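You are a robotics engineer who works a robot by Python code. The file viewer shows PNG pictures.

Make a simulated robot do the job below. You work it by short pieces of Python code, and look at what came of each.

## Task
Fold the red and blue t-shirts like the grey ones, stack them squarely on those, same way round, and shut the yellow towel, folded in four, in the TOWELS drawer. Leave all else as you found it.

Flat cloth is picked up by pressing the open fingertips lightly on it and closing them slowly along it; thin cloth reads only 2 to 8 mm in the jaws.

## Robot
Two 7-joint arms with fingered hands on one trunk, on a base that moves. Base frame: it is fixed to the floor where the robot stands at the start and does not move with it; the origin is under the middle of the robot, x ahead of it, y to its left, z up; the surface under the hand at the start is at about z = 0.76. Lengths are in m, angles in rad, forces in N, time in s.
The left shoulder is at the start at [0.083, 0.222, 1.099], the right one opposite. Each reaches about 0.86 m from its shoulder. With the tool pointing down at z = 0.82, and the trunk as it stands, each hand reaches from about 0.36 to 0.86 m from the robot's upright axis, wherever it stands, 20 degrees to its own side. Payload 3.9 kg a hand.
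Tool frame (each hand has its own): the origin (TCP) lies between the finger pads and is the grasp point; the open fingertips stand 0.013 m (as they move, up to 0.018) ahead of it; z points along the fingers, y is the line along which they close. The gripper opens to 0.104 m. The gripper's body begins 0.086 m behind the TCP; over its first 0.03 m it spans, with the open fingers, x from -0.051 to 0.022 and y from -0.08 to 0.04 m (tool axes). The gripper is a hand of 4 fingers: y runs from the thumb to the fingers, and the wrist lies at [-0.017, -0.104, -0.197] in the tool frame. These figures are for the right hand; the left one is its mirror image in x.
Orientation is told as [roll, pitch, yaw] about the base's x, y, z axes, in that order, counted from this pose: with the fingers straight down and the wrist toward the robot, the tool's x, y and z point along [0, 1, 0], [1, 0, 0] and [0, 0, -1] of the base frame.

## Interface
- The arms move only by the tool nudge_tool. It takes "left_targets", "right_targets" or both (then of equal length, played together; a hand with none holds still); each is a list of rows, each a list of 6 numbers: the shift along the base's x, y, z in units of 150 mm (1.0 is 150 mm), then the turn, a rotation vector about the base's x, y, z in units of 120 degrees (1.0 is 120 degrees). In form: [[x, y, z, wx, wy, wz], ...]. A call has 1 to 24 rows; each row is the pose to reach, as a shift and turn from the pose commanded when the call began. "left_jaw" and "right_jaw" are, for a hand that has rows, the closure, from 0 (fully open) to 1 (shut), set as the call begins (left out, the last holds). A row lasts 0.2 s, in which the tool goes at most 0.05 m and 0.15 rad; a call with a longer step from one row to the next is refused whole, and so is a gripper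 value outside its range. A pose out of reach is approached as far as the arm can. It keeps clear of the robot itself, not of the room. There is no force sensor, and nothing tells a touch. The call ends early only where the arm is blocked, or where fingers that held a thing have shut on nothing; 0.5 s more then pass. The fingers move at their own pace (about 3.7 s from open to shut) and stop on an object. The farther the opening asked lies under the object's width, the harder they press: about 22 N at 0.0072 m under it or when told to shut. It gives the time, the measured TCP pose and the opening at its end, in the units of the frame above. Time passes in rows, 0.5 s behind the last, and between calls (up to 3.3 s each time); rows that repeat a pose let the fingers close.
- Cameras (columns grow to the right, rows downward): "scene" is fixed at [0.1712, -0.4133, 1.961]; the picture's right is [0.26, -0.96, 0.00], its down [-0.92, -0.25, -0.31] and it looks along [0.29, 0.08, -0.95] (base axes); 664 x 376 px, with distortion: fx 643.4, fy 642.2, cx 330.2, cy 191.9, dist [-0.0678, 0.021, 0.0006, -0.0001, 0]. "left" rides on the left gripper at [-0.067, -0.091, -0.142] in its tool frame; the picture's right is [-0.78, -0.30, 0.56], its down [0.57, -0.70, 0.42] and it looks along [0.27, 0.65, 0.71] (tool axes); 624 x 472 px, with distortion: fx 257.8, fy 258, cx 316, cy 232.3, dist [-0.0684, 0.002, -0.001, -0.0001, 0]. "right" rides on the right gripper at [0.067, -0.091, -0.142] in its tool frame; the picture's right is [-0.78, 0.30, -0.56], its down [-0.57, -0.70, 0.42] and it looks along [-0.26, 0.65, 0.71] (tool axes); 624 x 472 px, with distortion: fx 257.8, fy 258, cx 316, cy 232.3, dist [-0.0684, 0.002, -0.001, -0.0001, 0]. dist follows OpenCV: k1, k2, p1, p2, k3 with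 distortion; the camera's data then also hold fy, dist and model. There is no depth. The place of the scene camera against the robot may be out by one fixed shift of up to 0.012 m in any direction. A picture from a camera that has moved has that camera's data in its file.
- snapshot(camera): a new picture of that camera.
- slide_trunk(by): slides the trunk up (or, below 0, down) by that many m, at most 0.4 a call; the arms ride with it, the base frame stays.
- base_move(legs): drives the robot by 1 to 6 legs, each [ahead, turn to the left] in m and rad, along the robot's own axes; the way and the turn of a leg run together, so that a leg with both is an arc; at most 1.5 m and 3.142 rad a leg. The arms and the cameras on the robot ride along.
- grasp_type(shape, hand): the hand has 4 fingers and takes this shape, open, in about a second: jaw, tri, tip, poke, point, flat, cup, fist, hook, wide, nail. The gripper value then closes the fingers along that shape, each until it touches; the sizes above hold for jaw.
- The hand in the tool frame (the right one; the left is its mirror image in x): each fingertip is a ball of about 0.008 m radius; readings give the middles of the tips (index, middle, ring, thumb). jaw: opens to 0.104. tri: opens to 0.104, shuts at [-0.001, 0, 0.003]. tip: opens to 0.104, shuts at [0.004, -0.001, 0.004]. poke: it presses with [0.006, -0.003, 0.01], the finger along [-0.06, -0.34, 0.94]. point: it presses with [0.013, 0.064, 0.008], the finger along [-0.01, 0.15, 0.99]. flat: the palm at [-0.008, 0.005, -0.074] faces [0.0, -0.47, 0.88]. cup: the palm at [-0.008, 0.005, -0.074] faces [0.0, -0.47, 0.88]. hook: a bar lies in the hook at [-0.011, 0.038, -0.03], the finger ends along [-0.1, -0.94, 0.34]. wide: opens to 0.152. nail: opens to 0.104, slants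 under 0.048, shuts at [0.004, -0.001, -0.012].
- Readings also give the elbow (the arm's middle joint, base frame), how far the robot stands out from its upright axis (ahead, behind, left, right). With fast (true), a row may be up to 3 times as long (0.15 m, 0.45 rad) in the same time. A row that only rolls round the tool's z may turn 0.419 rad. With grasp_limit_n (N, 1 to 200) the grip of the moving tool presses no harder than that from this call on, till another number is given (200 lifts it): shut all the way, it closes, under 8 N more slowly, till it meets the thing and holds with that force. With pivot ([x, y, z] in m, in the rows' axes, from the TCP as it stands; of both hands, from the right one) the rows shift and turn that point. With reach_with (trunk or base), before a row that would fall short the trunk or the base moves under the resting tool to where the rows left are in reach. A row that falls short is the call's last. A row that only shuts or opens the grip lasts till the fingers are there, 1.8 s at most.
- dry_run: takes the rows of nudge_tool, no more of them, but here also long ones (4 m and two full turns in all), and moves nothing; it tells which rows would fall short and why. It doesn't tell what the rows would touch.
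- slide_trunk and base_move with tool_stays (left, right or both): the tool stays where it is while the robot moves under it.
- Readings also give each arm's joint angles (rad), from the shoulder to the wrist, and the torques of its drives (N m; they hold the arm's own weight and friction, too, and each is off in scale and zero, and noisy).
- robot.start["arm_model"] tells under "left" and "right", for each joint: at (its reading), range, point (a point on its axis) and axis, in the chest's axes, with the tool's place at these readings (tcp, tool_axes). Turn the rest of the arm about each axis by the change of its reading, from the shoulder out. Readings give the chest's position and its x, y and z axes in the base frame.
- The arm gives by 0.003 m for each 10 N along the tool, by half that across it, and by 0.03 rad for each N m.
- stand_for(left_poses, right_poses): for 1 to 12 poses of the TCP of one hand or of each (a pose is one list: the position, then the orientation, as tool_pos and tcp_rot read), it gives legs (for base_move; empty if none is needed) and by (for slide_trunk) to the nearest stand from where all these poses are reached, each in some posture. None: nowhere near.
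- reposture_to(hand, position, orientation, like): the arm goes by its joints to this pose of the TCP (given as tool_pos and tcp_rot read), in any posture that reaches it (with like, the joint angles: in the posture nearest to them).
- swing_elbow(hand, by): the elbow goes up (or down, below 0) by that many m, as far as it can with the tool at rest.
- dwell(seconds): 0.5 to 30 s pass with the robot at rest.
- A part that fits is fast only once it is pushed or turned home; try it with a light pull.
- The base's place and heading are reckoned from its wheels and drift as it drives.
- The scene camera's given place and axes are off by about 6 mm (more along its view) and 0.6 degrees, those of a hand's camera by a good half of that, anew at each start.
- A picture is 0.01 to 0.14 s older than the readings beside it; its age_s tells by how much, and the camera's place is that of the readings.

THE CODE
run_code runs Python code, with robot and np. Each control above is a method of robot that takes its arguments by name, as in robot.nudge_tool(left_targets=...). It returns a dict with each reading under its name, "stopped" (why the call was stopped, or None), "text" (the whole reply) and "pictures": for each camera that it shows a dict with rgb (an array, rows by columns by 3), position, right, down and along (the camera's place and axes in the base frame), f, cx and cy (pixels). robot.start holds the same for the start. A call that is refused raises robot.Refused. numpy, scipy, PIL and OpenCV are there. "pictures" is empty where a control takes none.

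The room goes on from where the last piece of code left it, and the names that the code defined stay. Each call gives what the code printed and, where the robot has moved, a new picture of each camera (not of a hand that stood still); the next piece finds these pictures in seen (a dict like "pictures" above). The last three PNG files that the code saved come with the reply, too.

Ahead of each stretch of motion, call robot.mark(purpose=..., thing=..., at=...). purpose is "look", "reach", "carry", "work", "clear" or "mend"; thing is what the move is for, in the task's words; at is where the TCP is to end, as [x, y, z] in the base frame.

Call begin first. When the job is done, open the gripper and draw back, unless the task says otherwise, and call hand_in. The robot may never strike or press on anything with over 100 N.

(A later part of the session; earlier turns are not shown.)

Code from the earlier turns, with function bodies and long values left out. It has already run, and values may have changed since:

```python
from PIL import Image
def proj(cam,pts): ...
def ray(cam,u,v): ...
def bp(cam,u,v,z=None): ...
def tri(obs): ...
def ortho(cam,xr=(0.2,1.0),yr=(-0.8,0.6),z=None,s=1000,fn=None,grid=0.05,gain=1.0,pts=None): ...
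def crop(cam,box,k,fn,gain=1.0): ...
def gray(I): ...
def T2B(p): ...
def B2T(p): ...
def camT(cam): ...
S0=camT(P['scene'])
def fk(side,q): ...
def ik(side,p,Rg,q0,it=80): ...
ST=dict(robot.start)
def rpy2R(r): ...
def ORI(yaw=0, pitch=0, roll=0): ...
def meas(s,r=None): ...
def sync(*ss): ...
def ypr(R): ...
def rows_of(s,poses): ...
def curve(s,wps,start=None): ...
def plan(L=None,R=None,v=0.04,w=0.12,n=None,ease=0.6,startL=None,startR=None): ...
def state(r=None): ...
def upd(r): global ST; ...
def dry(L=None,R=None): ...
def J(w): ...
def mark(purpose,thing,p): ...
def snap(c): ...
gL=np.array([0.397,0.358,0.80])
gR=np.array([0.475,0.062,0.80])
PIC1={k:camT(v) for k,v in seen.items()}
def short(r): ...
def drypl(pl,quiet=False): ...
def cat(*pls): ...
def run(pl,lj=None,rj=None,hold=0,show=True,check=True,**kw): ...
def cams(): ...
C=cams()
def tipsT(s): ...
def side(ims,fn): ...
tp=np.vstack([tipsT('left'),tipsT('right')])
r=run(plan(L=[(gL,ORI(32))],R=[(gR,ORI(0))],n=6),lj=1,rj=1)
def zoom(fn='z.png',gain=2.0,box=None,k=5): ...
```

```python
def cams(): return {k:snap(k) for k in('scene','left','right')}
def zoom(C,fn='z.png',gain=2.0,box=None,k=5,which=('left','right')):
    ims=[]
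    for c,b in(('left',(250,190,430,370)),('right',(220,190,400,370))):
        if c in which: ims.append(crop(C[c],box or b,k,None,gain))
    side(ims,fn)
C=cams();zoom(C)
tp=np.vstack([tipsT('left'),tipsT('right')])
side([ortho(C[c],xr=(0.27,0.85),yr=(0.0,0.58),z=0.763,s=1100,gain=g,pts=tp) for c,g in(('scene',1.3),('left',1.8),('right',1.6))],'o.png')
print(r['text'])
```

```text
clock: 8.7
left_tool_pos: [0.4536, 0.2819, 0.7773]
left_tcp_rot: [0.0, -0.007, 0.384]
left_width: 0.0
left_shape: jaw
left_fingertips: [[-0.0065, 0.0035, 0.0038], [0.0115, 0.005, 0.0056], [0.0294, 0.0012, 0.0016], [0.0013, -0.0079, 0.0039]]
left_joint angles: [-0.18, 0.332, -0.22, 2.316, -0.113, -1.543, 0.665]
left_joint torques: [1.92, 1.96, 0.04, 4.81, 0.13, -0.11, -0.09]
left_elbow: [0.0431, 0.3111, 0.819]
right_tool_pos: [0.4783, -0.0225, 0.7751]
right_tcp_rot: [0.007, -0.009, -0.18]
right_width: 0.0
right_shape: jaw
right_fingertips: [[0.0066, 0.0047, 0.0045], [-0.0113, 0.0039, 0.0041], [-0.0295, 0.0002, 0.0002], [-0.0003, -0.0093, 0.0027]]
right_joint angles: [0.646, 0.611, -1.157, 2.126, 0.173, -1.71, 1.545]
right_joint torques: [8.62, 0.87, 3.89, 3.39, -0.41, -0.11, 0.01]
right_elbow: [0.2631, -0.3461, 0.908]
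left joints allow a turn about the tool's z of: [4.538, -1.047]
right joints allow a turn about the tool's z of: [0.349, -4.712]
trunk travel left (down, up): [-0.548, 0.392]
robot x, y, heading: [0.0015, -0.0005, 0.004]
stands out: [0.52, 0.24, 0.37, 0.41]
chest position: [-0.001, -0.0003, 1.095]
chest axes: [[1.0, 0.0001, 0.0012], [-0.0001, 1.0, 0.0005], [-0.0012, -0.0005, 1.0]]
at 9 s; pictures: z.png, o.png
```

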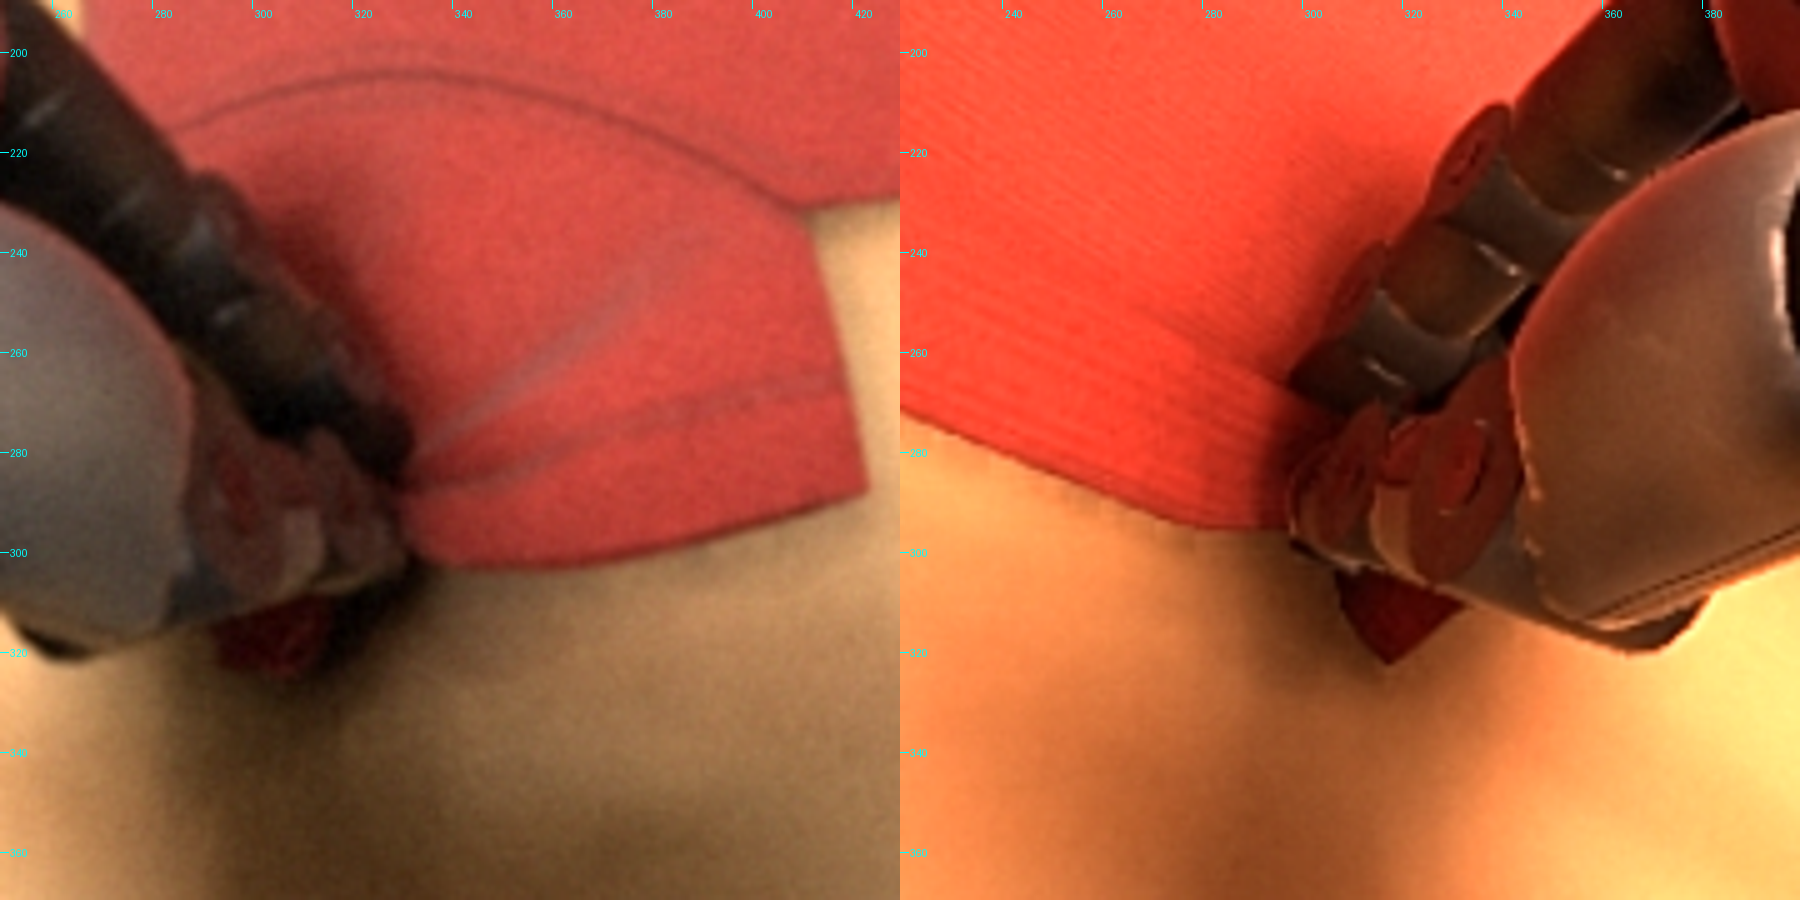

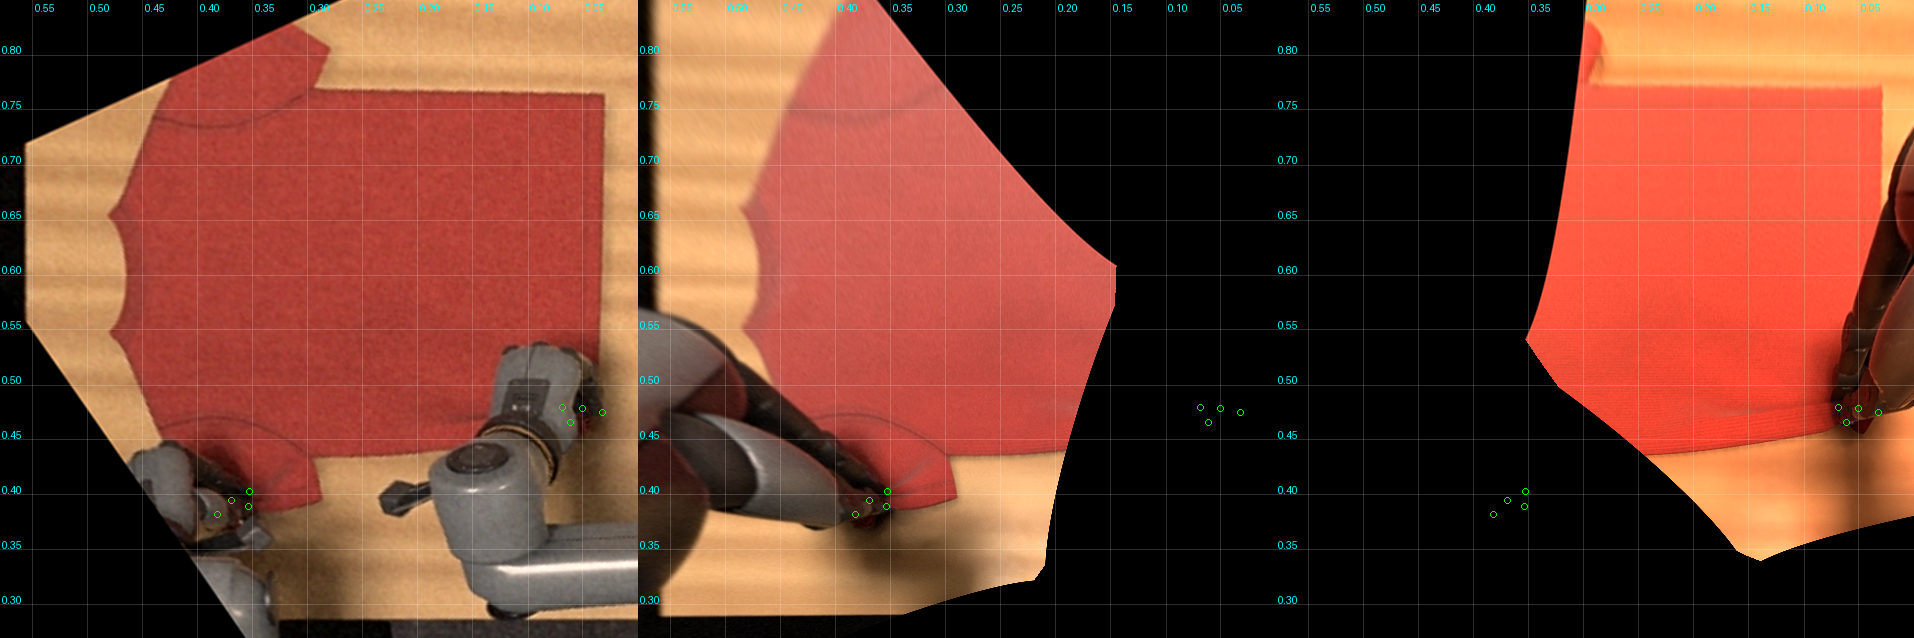

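```python
mark('work','red t-shirt',(0.632,0.357,0.79))
pl=plan(L=[((0.425,0.358,0.825),ORI(22,-2)),((0.513,0.358,0.878),ORI(0,-8))],R=[((0.484,0.062,0.797),ORI(0,-2)),((0.512,0.062,0.815),ORI(0,-8))],v=0.025)
r=run(pl)
```

```text
rows 8
left at [0.5132 0.3578 0.8791] [ 0.2 -8.   0.2] err mm [ 0.2 -0.2  1.1] w 0.0 elbow [0.161 0.37  0.872] 
   q [0.428, 0.452, -0.059, 1.988, 0.499, -1.812, 0.211] tq [9.32, 5.01, 3.02, 7.87, -0.97, 0.53, 0.07] 
   tips [[-0.0072, -0.0012, 0.0033], [0.011, 0.0058, 0.0052], [0.0294, 0.0012, 0.0016], [0.0031, -0.0053, 0.0035]]
right at [0.512  0.0615 0.8151] [-0.2 -7.6  0.1] err mm [ 0.  -0.5  0.1] w 0.0 elbow [ 0.342 -0.278  0.927] 
   q [0.74, 0.583, -0.972, 2.047, 0.45, -1.765, 1.417] tq [12.42, 2.02, 6.87, 4.36, -1.49, 0.21, 0.16] 
   tips [[0.0066, 0.0047, 0.0045], [-0.0113, 0.0039, 0.0041], [-0.0295, 0.0002, 0.0002], [-0.001, -0.0094, 0.0032]]
t 10.8 stopped None chest [0.0004, 0.0002, 1.0951] base [0.0015, -0.0005, 0.004]
at 11 s; pictures: scene, right, left
```

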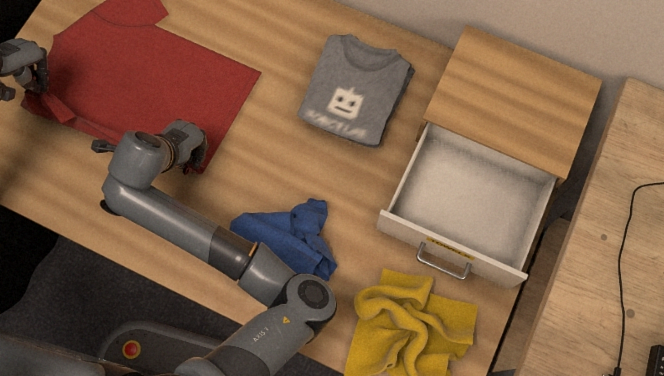

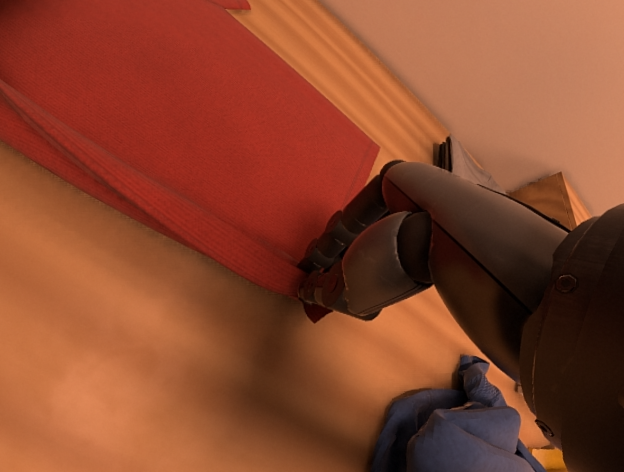

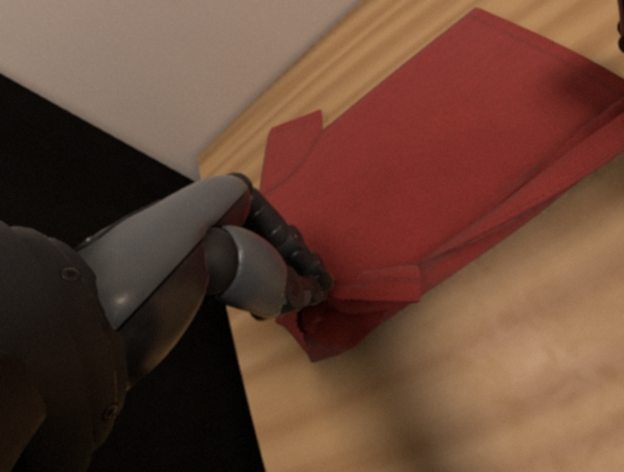

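```python
C=cams()
side([crop(C['left'],(230,190,480,400),4,None,2.0),crop(C['right'],(130,140,380,350),4,None,1.8)],'z.png')
tp=np.vstack([tipsT('left'),tipsT('right')])
side([ortho(C[c],xr=(0.27,0.9),yr=(0.0,0.58),z=0.763,s=1100,gain=g,pts=tp) for c,g in(('scene',1.3),('left',1.8),('right',1.6))],'o.png')
```

```text
at 11 s; pictures: z.png, o.png
```

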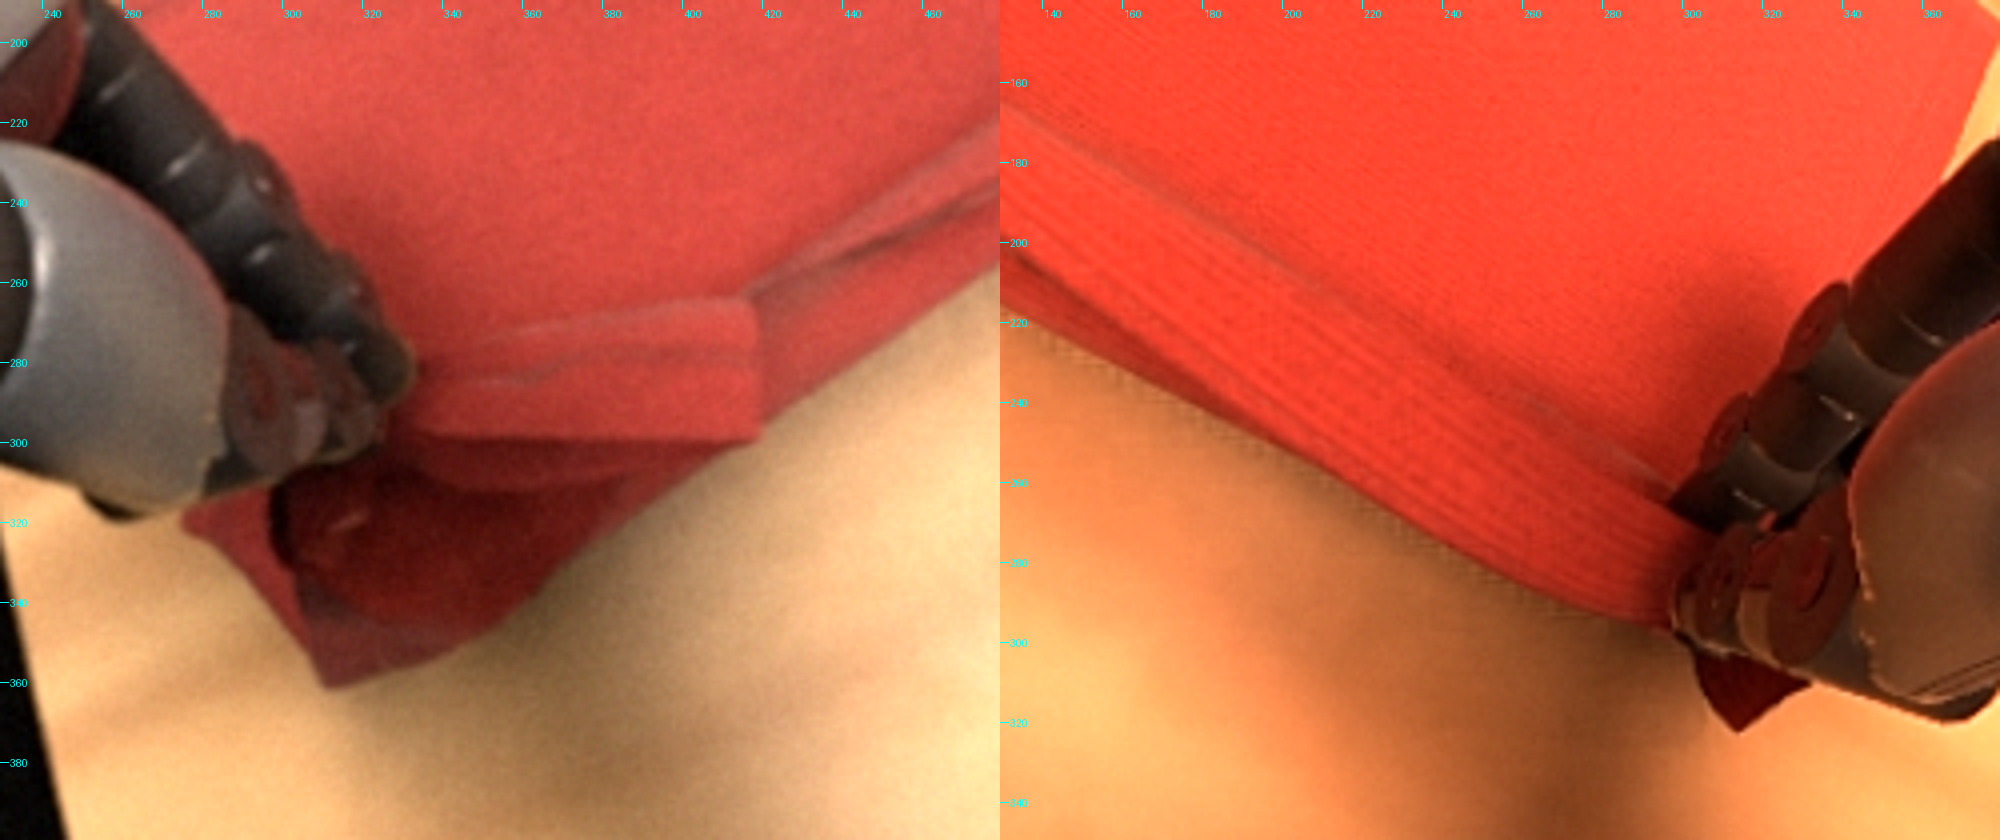

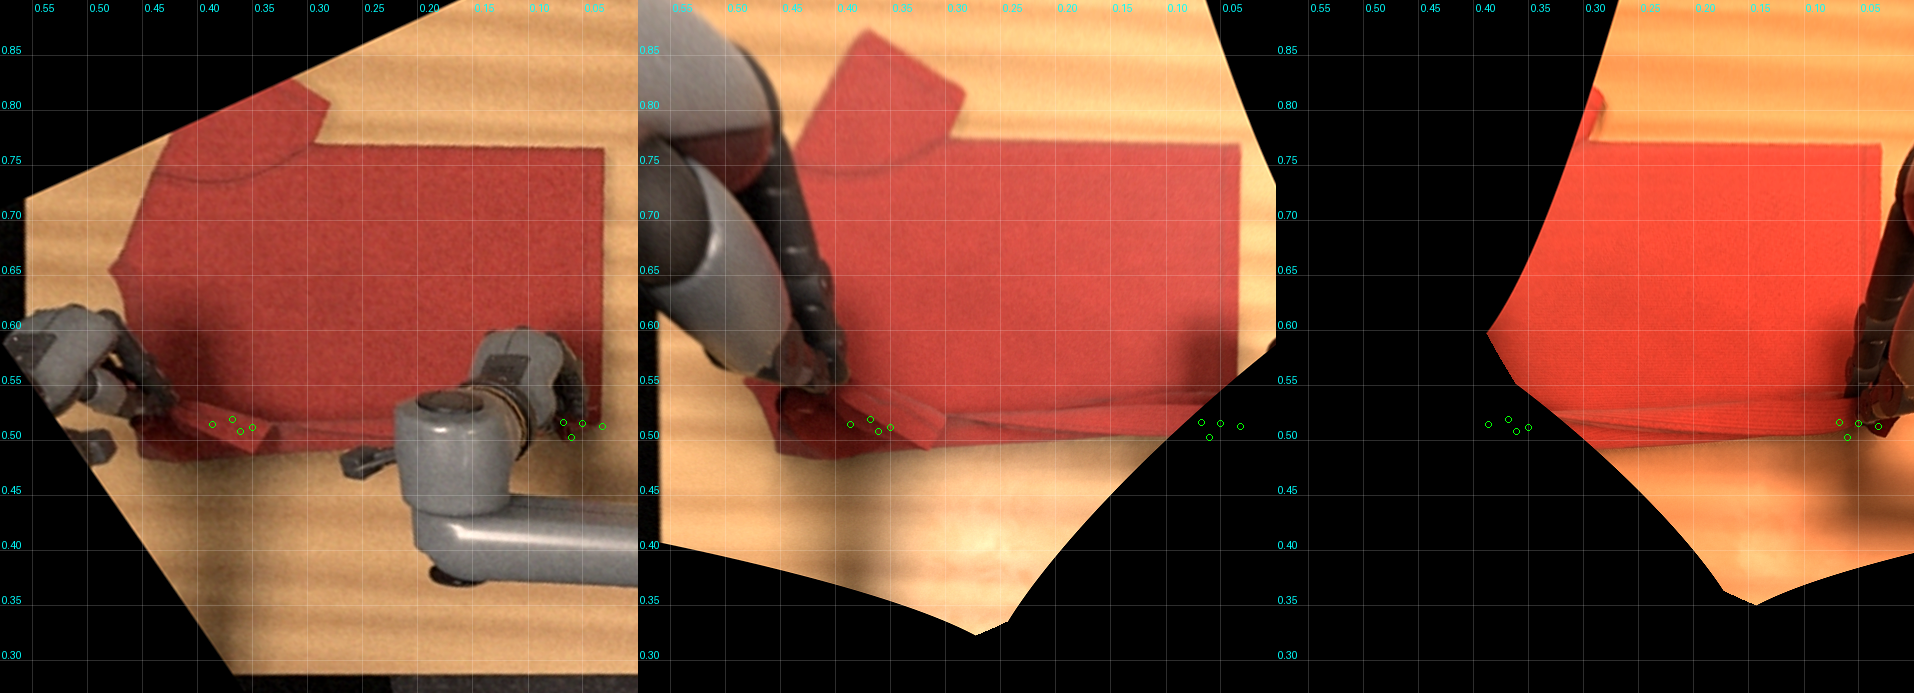

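```python
eL=(0.635,0.357,0.790);eR=(0.552,0.062,0.787)
mark('work','red t-shirt',eL)
pl=plan(L=[((0.59,0.358,0.845),ORI(-18,-17)),(eL,ORI(-30,-25))],R=[((0.538,0.062,0.805),ORI(0,-17)),(eR,ORI(0,-28))],v=0.025)
r=run(pl)
def look(xr=(0.27,0.9),yr=(0.0,0.58),z=0.763,s=1100,which=('scene','left','right'),fn='o.png',grid=0.05,tips=True):
    global C
    C=cams();tp=np.vstack([tipsT('left'),tipsT('right')]) if tips else None
    side([ortho(C[c],xr=xr,yr=yr,z=z,s=s,gain={'scene':1.3,'left':1.7,'right':1.35}[c],pts=tp,grid=grid) for c in which],fn)
look()
```

```text
rows 8
left at [0.6344 0.3564 0.7905] [-30.  -25.3   0.2] err mm [-0.6 -0.6  0.5] w 0.0 elbow [0.286 0.338 0.975] 
   q [0.969, 0.407, -0.358, 0.932, 0.742, -1.573, -0.398] tq [14.24, 5.85, 2.61, 8.12, -1.0, 0.14, -0.07] 
   tips [[-0.0072, -0.0012, 0.0033], [0.011, 0.0058, 0.0052], [0.0294, 0.0012, 0.0016], [0.0022, -0.0035, 0.0029]]
right at [0.552  0.0617 0.7869] [ -0.1 -27.8   0.2] err mm [ 0.  -0.3 -0.1] w 0.0 elbow [ 0.36  -0.243  0.939] 
   q [0.831, 0.476, -0.833, 1.665, 0.801, -1.745, 1.206] tq [15.1, 1.6, 6.34, 4.2, -1.18, 0.1, 0.15] 
   tips [[0.0066, 0.0047, 0.0045], [-0.0113, 0.005, 0.0045], [-0.0295, 0.0002, 0.0002], [-0.001, -0.0094, 0.0032]]
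t 13.5 stopped None chest [0.0003, 0.0002, 1.0952] base [0.0015, -0.0005, 0.004]
at 14 s; pictures: scene, right, left, o.png
```

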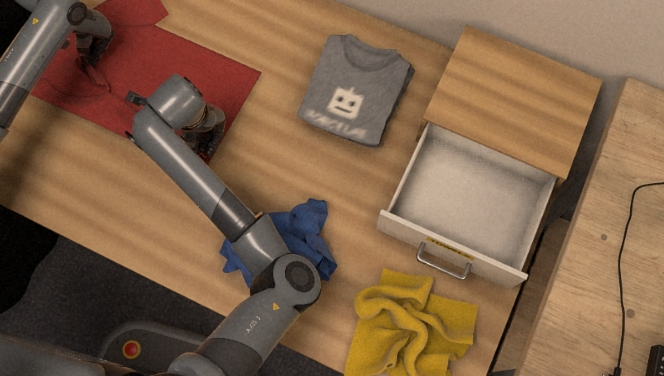

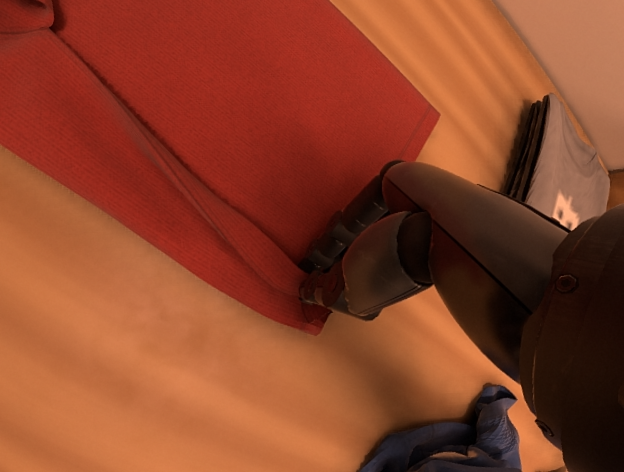

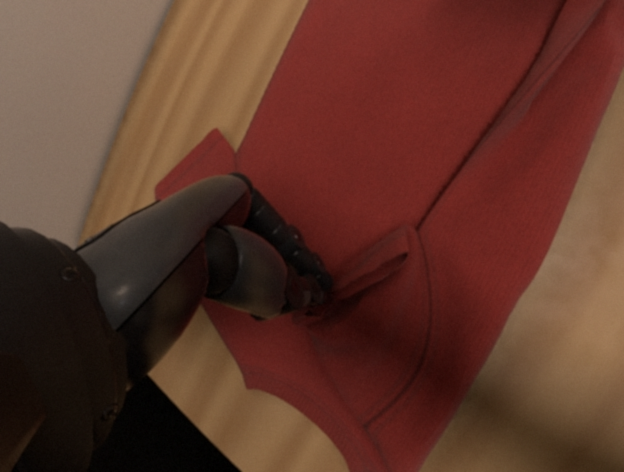

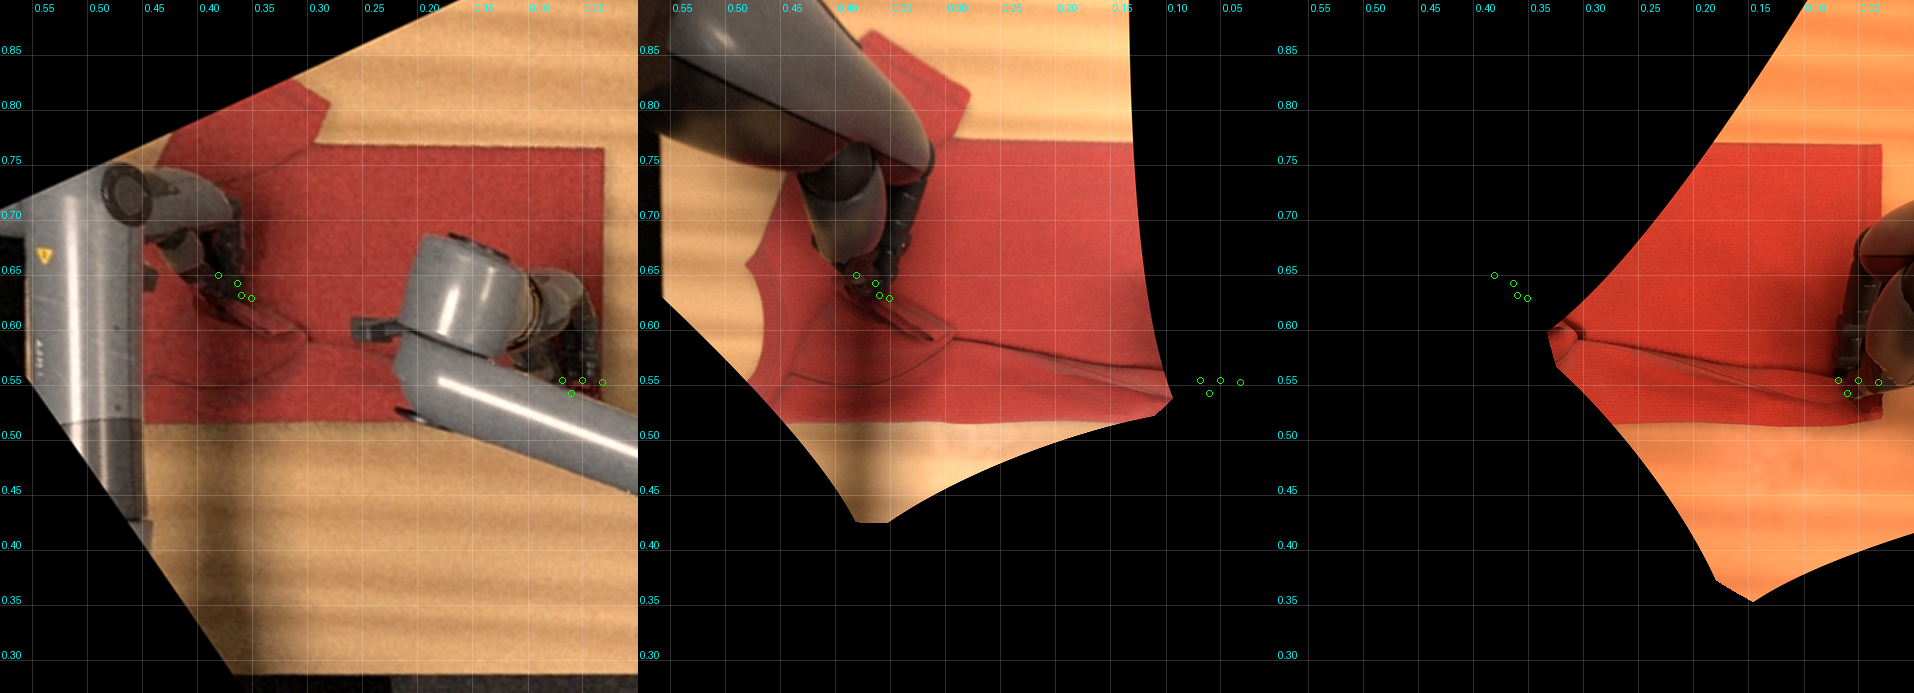

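```python
mark('clear','red t-shirt',(0.67,0.42,0.87))
p1=plan(L=[((0.65,0.349,0.796),ORI(-30,-25))],R=[((0.568,0.062,0.794),ORI(0,-28))],n=4,ease=0)
p2=plan(L=[((0.675,0.345,0.815),ORI(-28,-17)),((0.67,0.42,0.87),ORI(-22,0))],R=[((0.60,0.062,0.808),ORI(2,-19)),((0.63,0.12,0.87),ORI(10,0))],startL=p1['left'][-1],startR=p1['right'][-1],v=0.03)
r=run(cat(p1,p2),lj=J(0.03),rj=J(0.03))
look()
```

```text
rows 10
left at [0.6701 0.4197 0.8711] [-22.1  -0.1   0.1] err mm [ 0.1 -0.3  1.1] w 0.0284 elbow [0.256 0.382 0.967] 
   q [0.86, 0.536, -0.093, 1.155, 0.836, -1.396, -0.405] tq [14.16, 7.33, 2.58, 8.44, -0.56, 0.45, 0.07] 
   tips [[-0.0089, 0.0225, 0.0037], [0.0112, 0.0225, 0.0041], [0.031, 0.0231, 0.0017], [-0.0006, -0.0247, 0.0033]]
right at [0.6301 0.119  0.8698] [ 9.6 -0.   0.3] err mm [ 0.1 -1.  -0.2] w 0.0299 elbow [ 0.385 -0.221  0.976] 
   q [1.0, 0.468, -0.939, 1.646, 0.504, -1.513, 1.15] tq [15.91, 1.85, 7.7, 3.17, -1.3, 0.4, 0.16] 
   tips [[0.0091, 0.0228, 0.0038], [-0.0112, 0.0239, 0.0046], [-0.0313, 0.0226, 0.0001], [0.0001, -0.0245, 0.0024]]
t 16.1 stopped None chest [0.0005, -0.0002, 1.0949] base [0.0015, -0.0005, 0.004]
at 16 s; pictures: scene, right, left, o.png
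```

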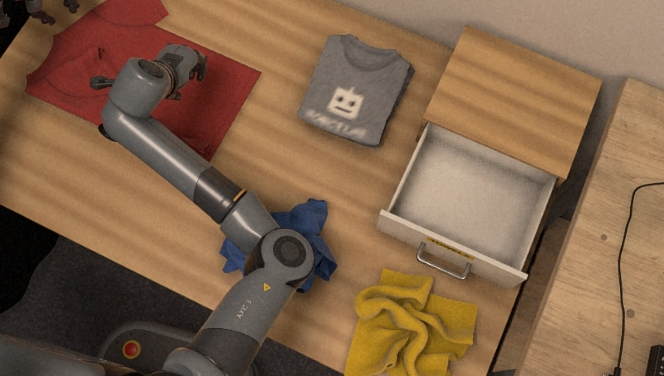

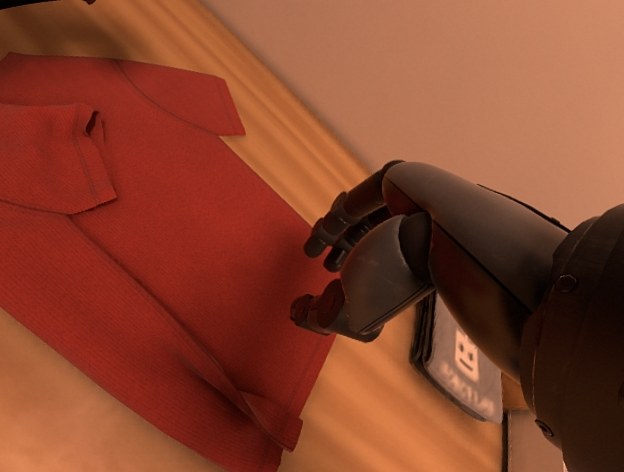

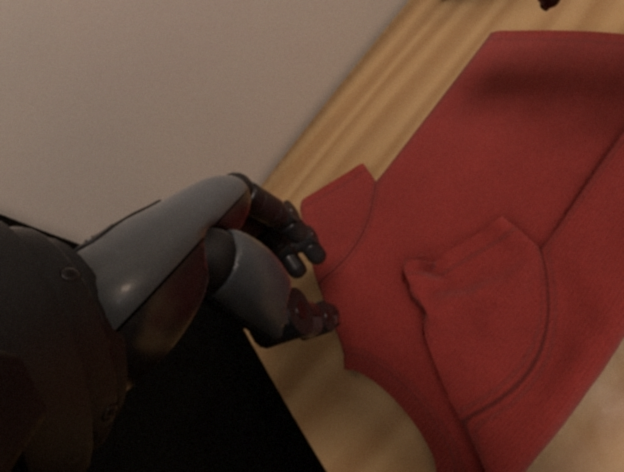

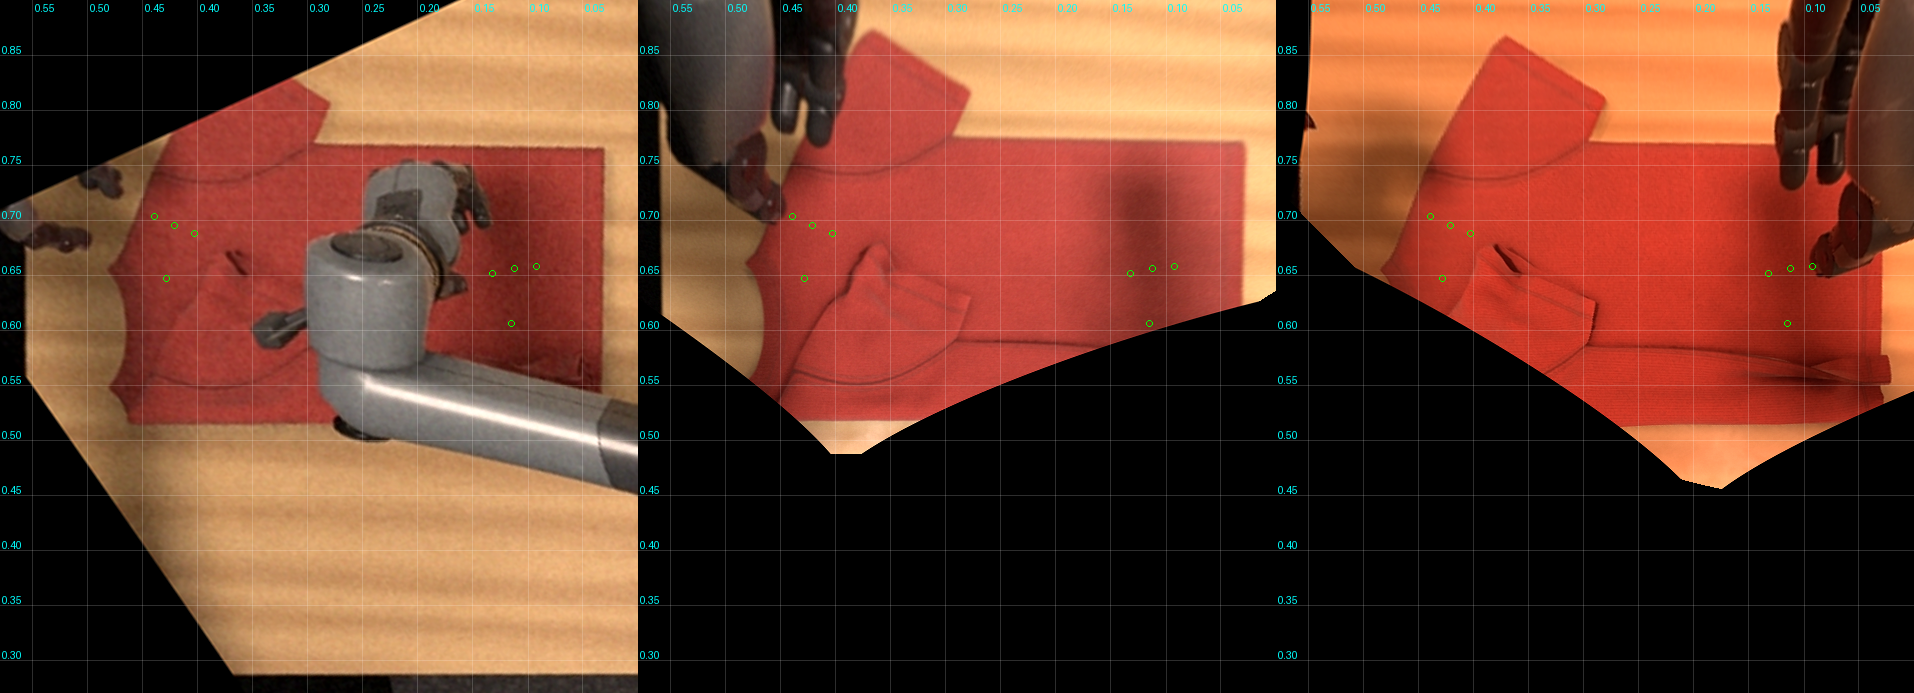

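```python
side([crop(C['right'],(150,300,350,472),5,None,1.8),crop(C['right'],(0,70,200,242),5,None,1.8)],'z.png')
```

```text
at 16 s; pictures: z.png
```

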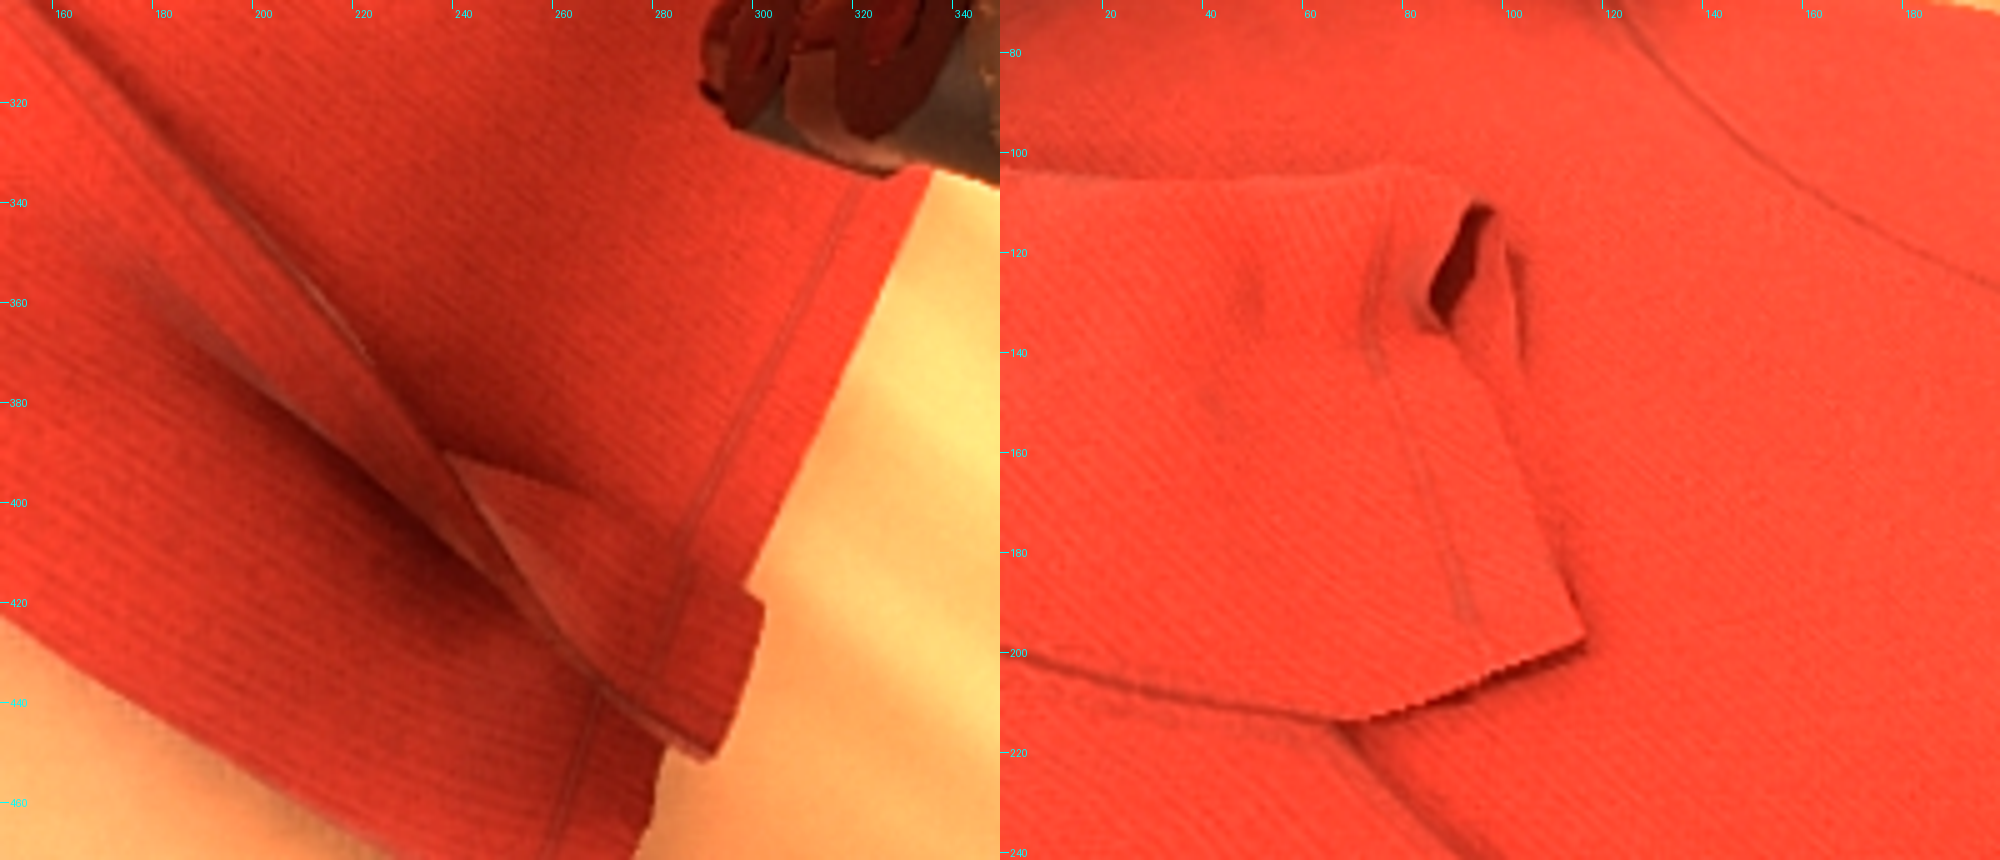

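```python
mark('reach','red t-shirt',(0.82,0.30,0.87))
r=upd(robot.base_move(legs=[[0.09,-0.18]]));sync();print(r['text']);state()
look(xr=(0.4,1.0))
```

```text
clock: 17.8
left_tool_pos: [0.8602, 0.1558, 0.8715]
left_tcp_rot: [0.001, 0.001, -0.739]
left_width: 0.0284
left_shape: jaw
left_fingertips: [[-0.0089, 0.0225, 0.0037], [0.0112, 0.0225, 0.0041], [0.031, 0.0231, 0.0017], [-0.0006, -0.0247, 0.0033]]
left_joint angles: [0.859, 0.536, -0.093, 1.155, 0.836, -1.398, -0.405]
left_joint torques: [13.43, 7.65, 3.02, 8.91, -0.42, 0.52, 0.05]
left_elbow: [0.4591, 0.262, 0.9659]
right_tool_pos: [0.7194, -0.1124, 0.8713]
right_tcp_rot: [0.005, 0.0, -0.186]
right_width: 0.0299
right_shape: jaw
right_fingertips: [[0.0091, 0.0228, 0.0038], [-0.0112, 0.0239, 0.0046], [-0.0313, 0.0226, 0.0001], [0.0001, -0.0245, 0.0024]]
right_joint angles: [1.002, 0.468, -0.937, 1.644, 0.508, -1.513, 1.148]
right_joint torques: [16.24, 2.19, 7.42, 3.48, -1.48, 0.27, 0.18]
right_elbow: [0.3729, -0.3481, 0.9759]
trunk travel left (down, up): [-0.548, 0.392]
robot x, y, heading: [0.0911, -0.0031, -0.176]
stands out: [0.8, 0.24, 0.41, 0.36]
chest position: [0.0867, -0.0063, 1.0949]
chest axes: [[0.9844, -0.1759, 0.0013], [0.1759, 0.9844, -0.0006], [-0.0012, 0.0008, 1.0]]
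left at [0.8195 0.3042 0.8715] [-32.2  -0.1   0.1] err mm [0. 0. 0.] w 0.0284 elbow [0.406 0.338 0.966] 
   q [0.859, 0.536, -0.093, 1.155, 0.836, -1.398, -0.405] tq [13.43, 7.65, 3.02, 8.91, -0.42, 0.52, 0.05] 
   tips [[-0.0089, 0.0225, 0.0037], [0.0112, 0.0225, 0.0041], [0.031, 0.0231, 0.0017], [-0.0006, -0.0247, 0.0033]]
right at [0.728  0.0155 0.8713] [-0.6 -0.   0.3] err mm [0. 0. 0.] w 0.0299 elbow [ 0.428 -0.277  0.976] 
   q [1.002, 0.468, -0.937, 1.644, 0.508, -1.513, 1.148] tq [16.24, 2.19, 7.42, 3.48, -1.48, 0.27, 0.18] 
   tips [[0.0091, 0.0228, 0.0038], [-0.0112, 0.0239, 0.0046], [-0.0313, 0.0226, 0.0001], [0.0001, -0.0245, 0.0024]]
t 17.8 stopped None chest [0.0867, -0.0063, 1.0949] base [0.0911, -0.0031, -0.176]
at 18 s; pictures: scene, right, left, o.png
```

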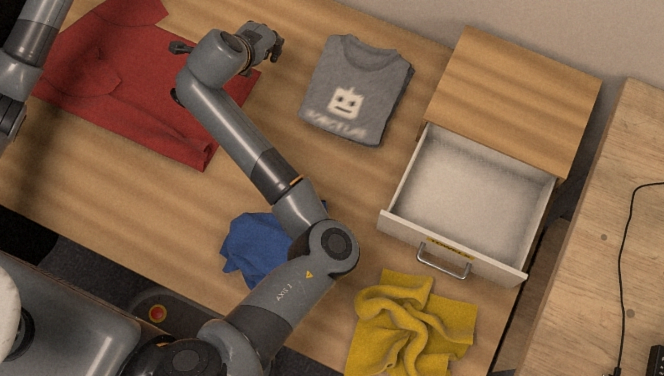

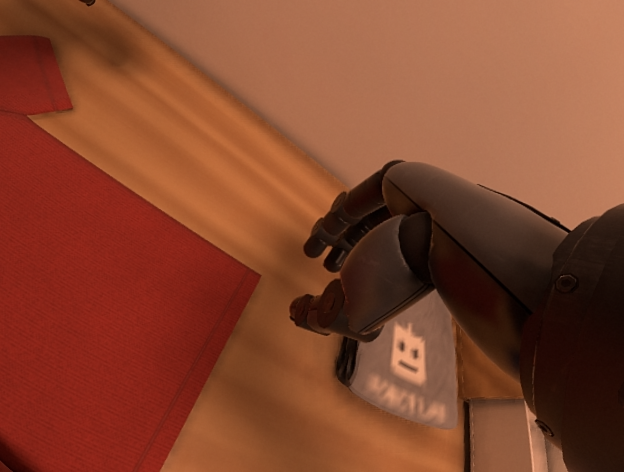

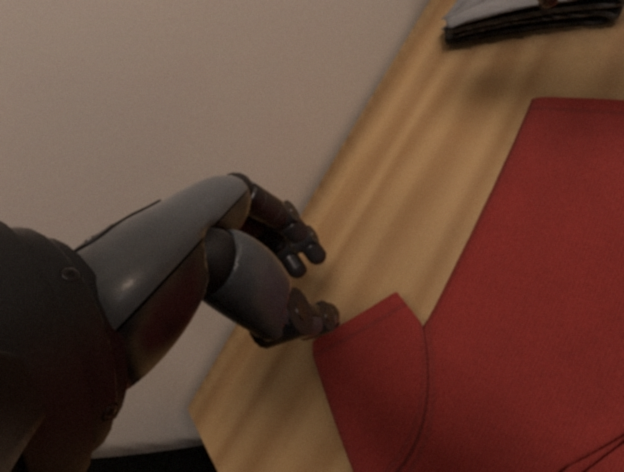

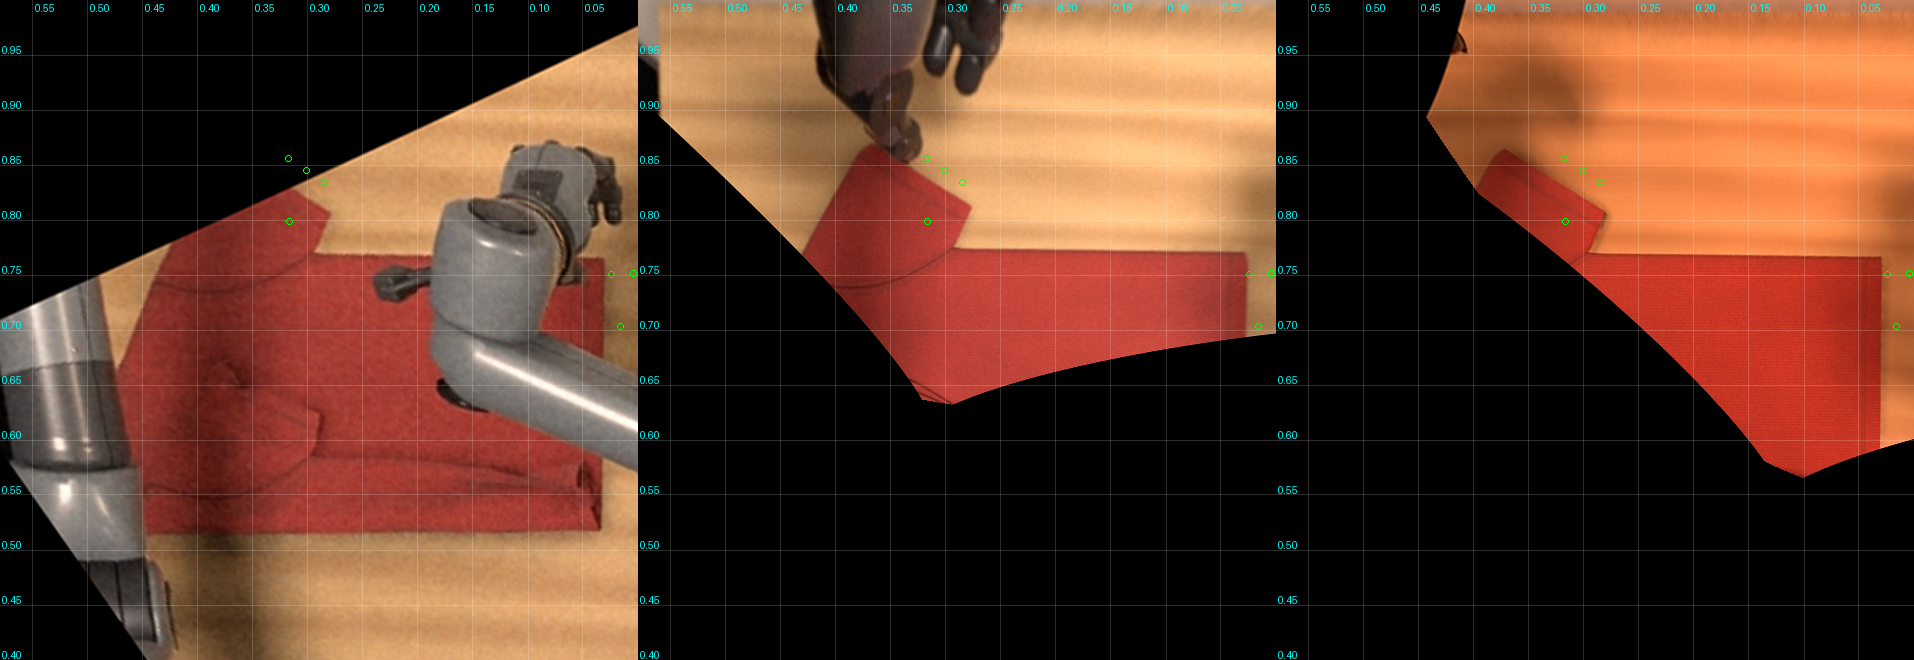

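```python
gL=np.array([0.825,0.351,0.772]);gR=np.array([0.743,0.054,0.772])
oL=ORI(-32,-3);oR=ORI(0,-3)
mark('reach','red t-shirt',gL)
r=run(plan(L=[(gL+[0,-0.003,0.035],oL),(gL,oL)],R=[(gR+[0,-0.003,0.035],oR),(gR,oR)],v=0.025,ease=1))
mark('work','red t-shirt',gL)
gL2=gL+[-0.007,0.004,0];gR2=gR+[-0.008,0,0]
r=run(plan(L=[(gL2,oL)],R=[(gR2,oR)],n=5,ease=0),lj=1,rj=1)
look(xr=(0.45,0.95));zoom(C)
```

```text
rows 6
left at [0.8272 0.3494 0.779 ] [-32.   -2.3   0.4] err mm [ 2.2 -1.6  7. ] w 0.0286 elbow [0.413 0.333 0.974] 
   q [0.895, 0.525, -0.124, 0.815, 0.878, -1.211, -0.62] tq [8.8, 5.69, 0.32, 4.27, -0.66, -0.33, -0.12] 
   tips [[-0.0093, 0.0219, 0.002], [0.0105, 0.0214, 0.0031], [0.031, 0.0231, 0.0017], [-0.0006, -0.0247, 0.0033]]
right at [0.7444 0.0533 0.7758] [-0.3 -2.5  0.2] err mm [ 1.4 -0.7  3.8] w 0.0301 elbow [ 0.424 -0.229  0.955] 
   q [0.986, 0.293, -1.049, 1.33, 0.447, -1.318, 1.162] tq [12.33, 1.28, 4.07, 2.45, -0.31, -0.02, 0.03] 
   tips [[0.0091, 0.0228, 0.0038], [-0.0112, 0.0218, 0.0034], [-0.0313, 0.0226, 0.0001], [0.0001, -0.0245, 0.0024]]
t 19.5 stopped None chest [0.0855, -0.007, 1.095] base [0.091, -0.0031, -0.177]
rows 5
left at [0.8203 0.3525 0.7789] [-32.   -2.4   0.4] err mm [ 2.3 -2.5  6.9] w 0.0 elbow [0.406 0.338 0.965] 
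   q [0.86, 0.536, -0.113, 0.873, 0.876, -1.232, -0.606] tq [8.9, 7.74, 0.43, 3.89, -1.23, -0.46, -0.16] 
   tips [[-0.0068, 0.0077, 0.0031], [0.011, 0.0062, 0.0038], [0.0287, 0.0007, 0.0004], [-0.0002, -0.0079, 0.0044]]
right at [0.7354 0.0541 0.7759] [-0.1 -2.7  0.3] err mm [0.4 0.1 3.9] w 0.0 elbow [ 0.424 -0.236  0.954] 
   q [0.983, 0.314, -1.065, 1.375, 0.456, -1.335, 1.183] tq [12.45, 1.65, 4.44, 2.01, -0.62, -0.17, 0.06] 
   tips [[0.0068, 0.0052, 0.0053], [-0.0111, 0.0064, 0.0045], [-0.0298, 0.0043, 0.0013], [0.0002, -0.0117, 0.0041]]
t 20.9 stopped None chest [0.0856, -0.0073, 1.0941] base [0.0909, -0.0031, -0.177]
at 21 s; pictures: scene, right, left, o.png, z.png
```

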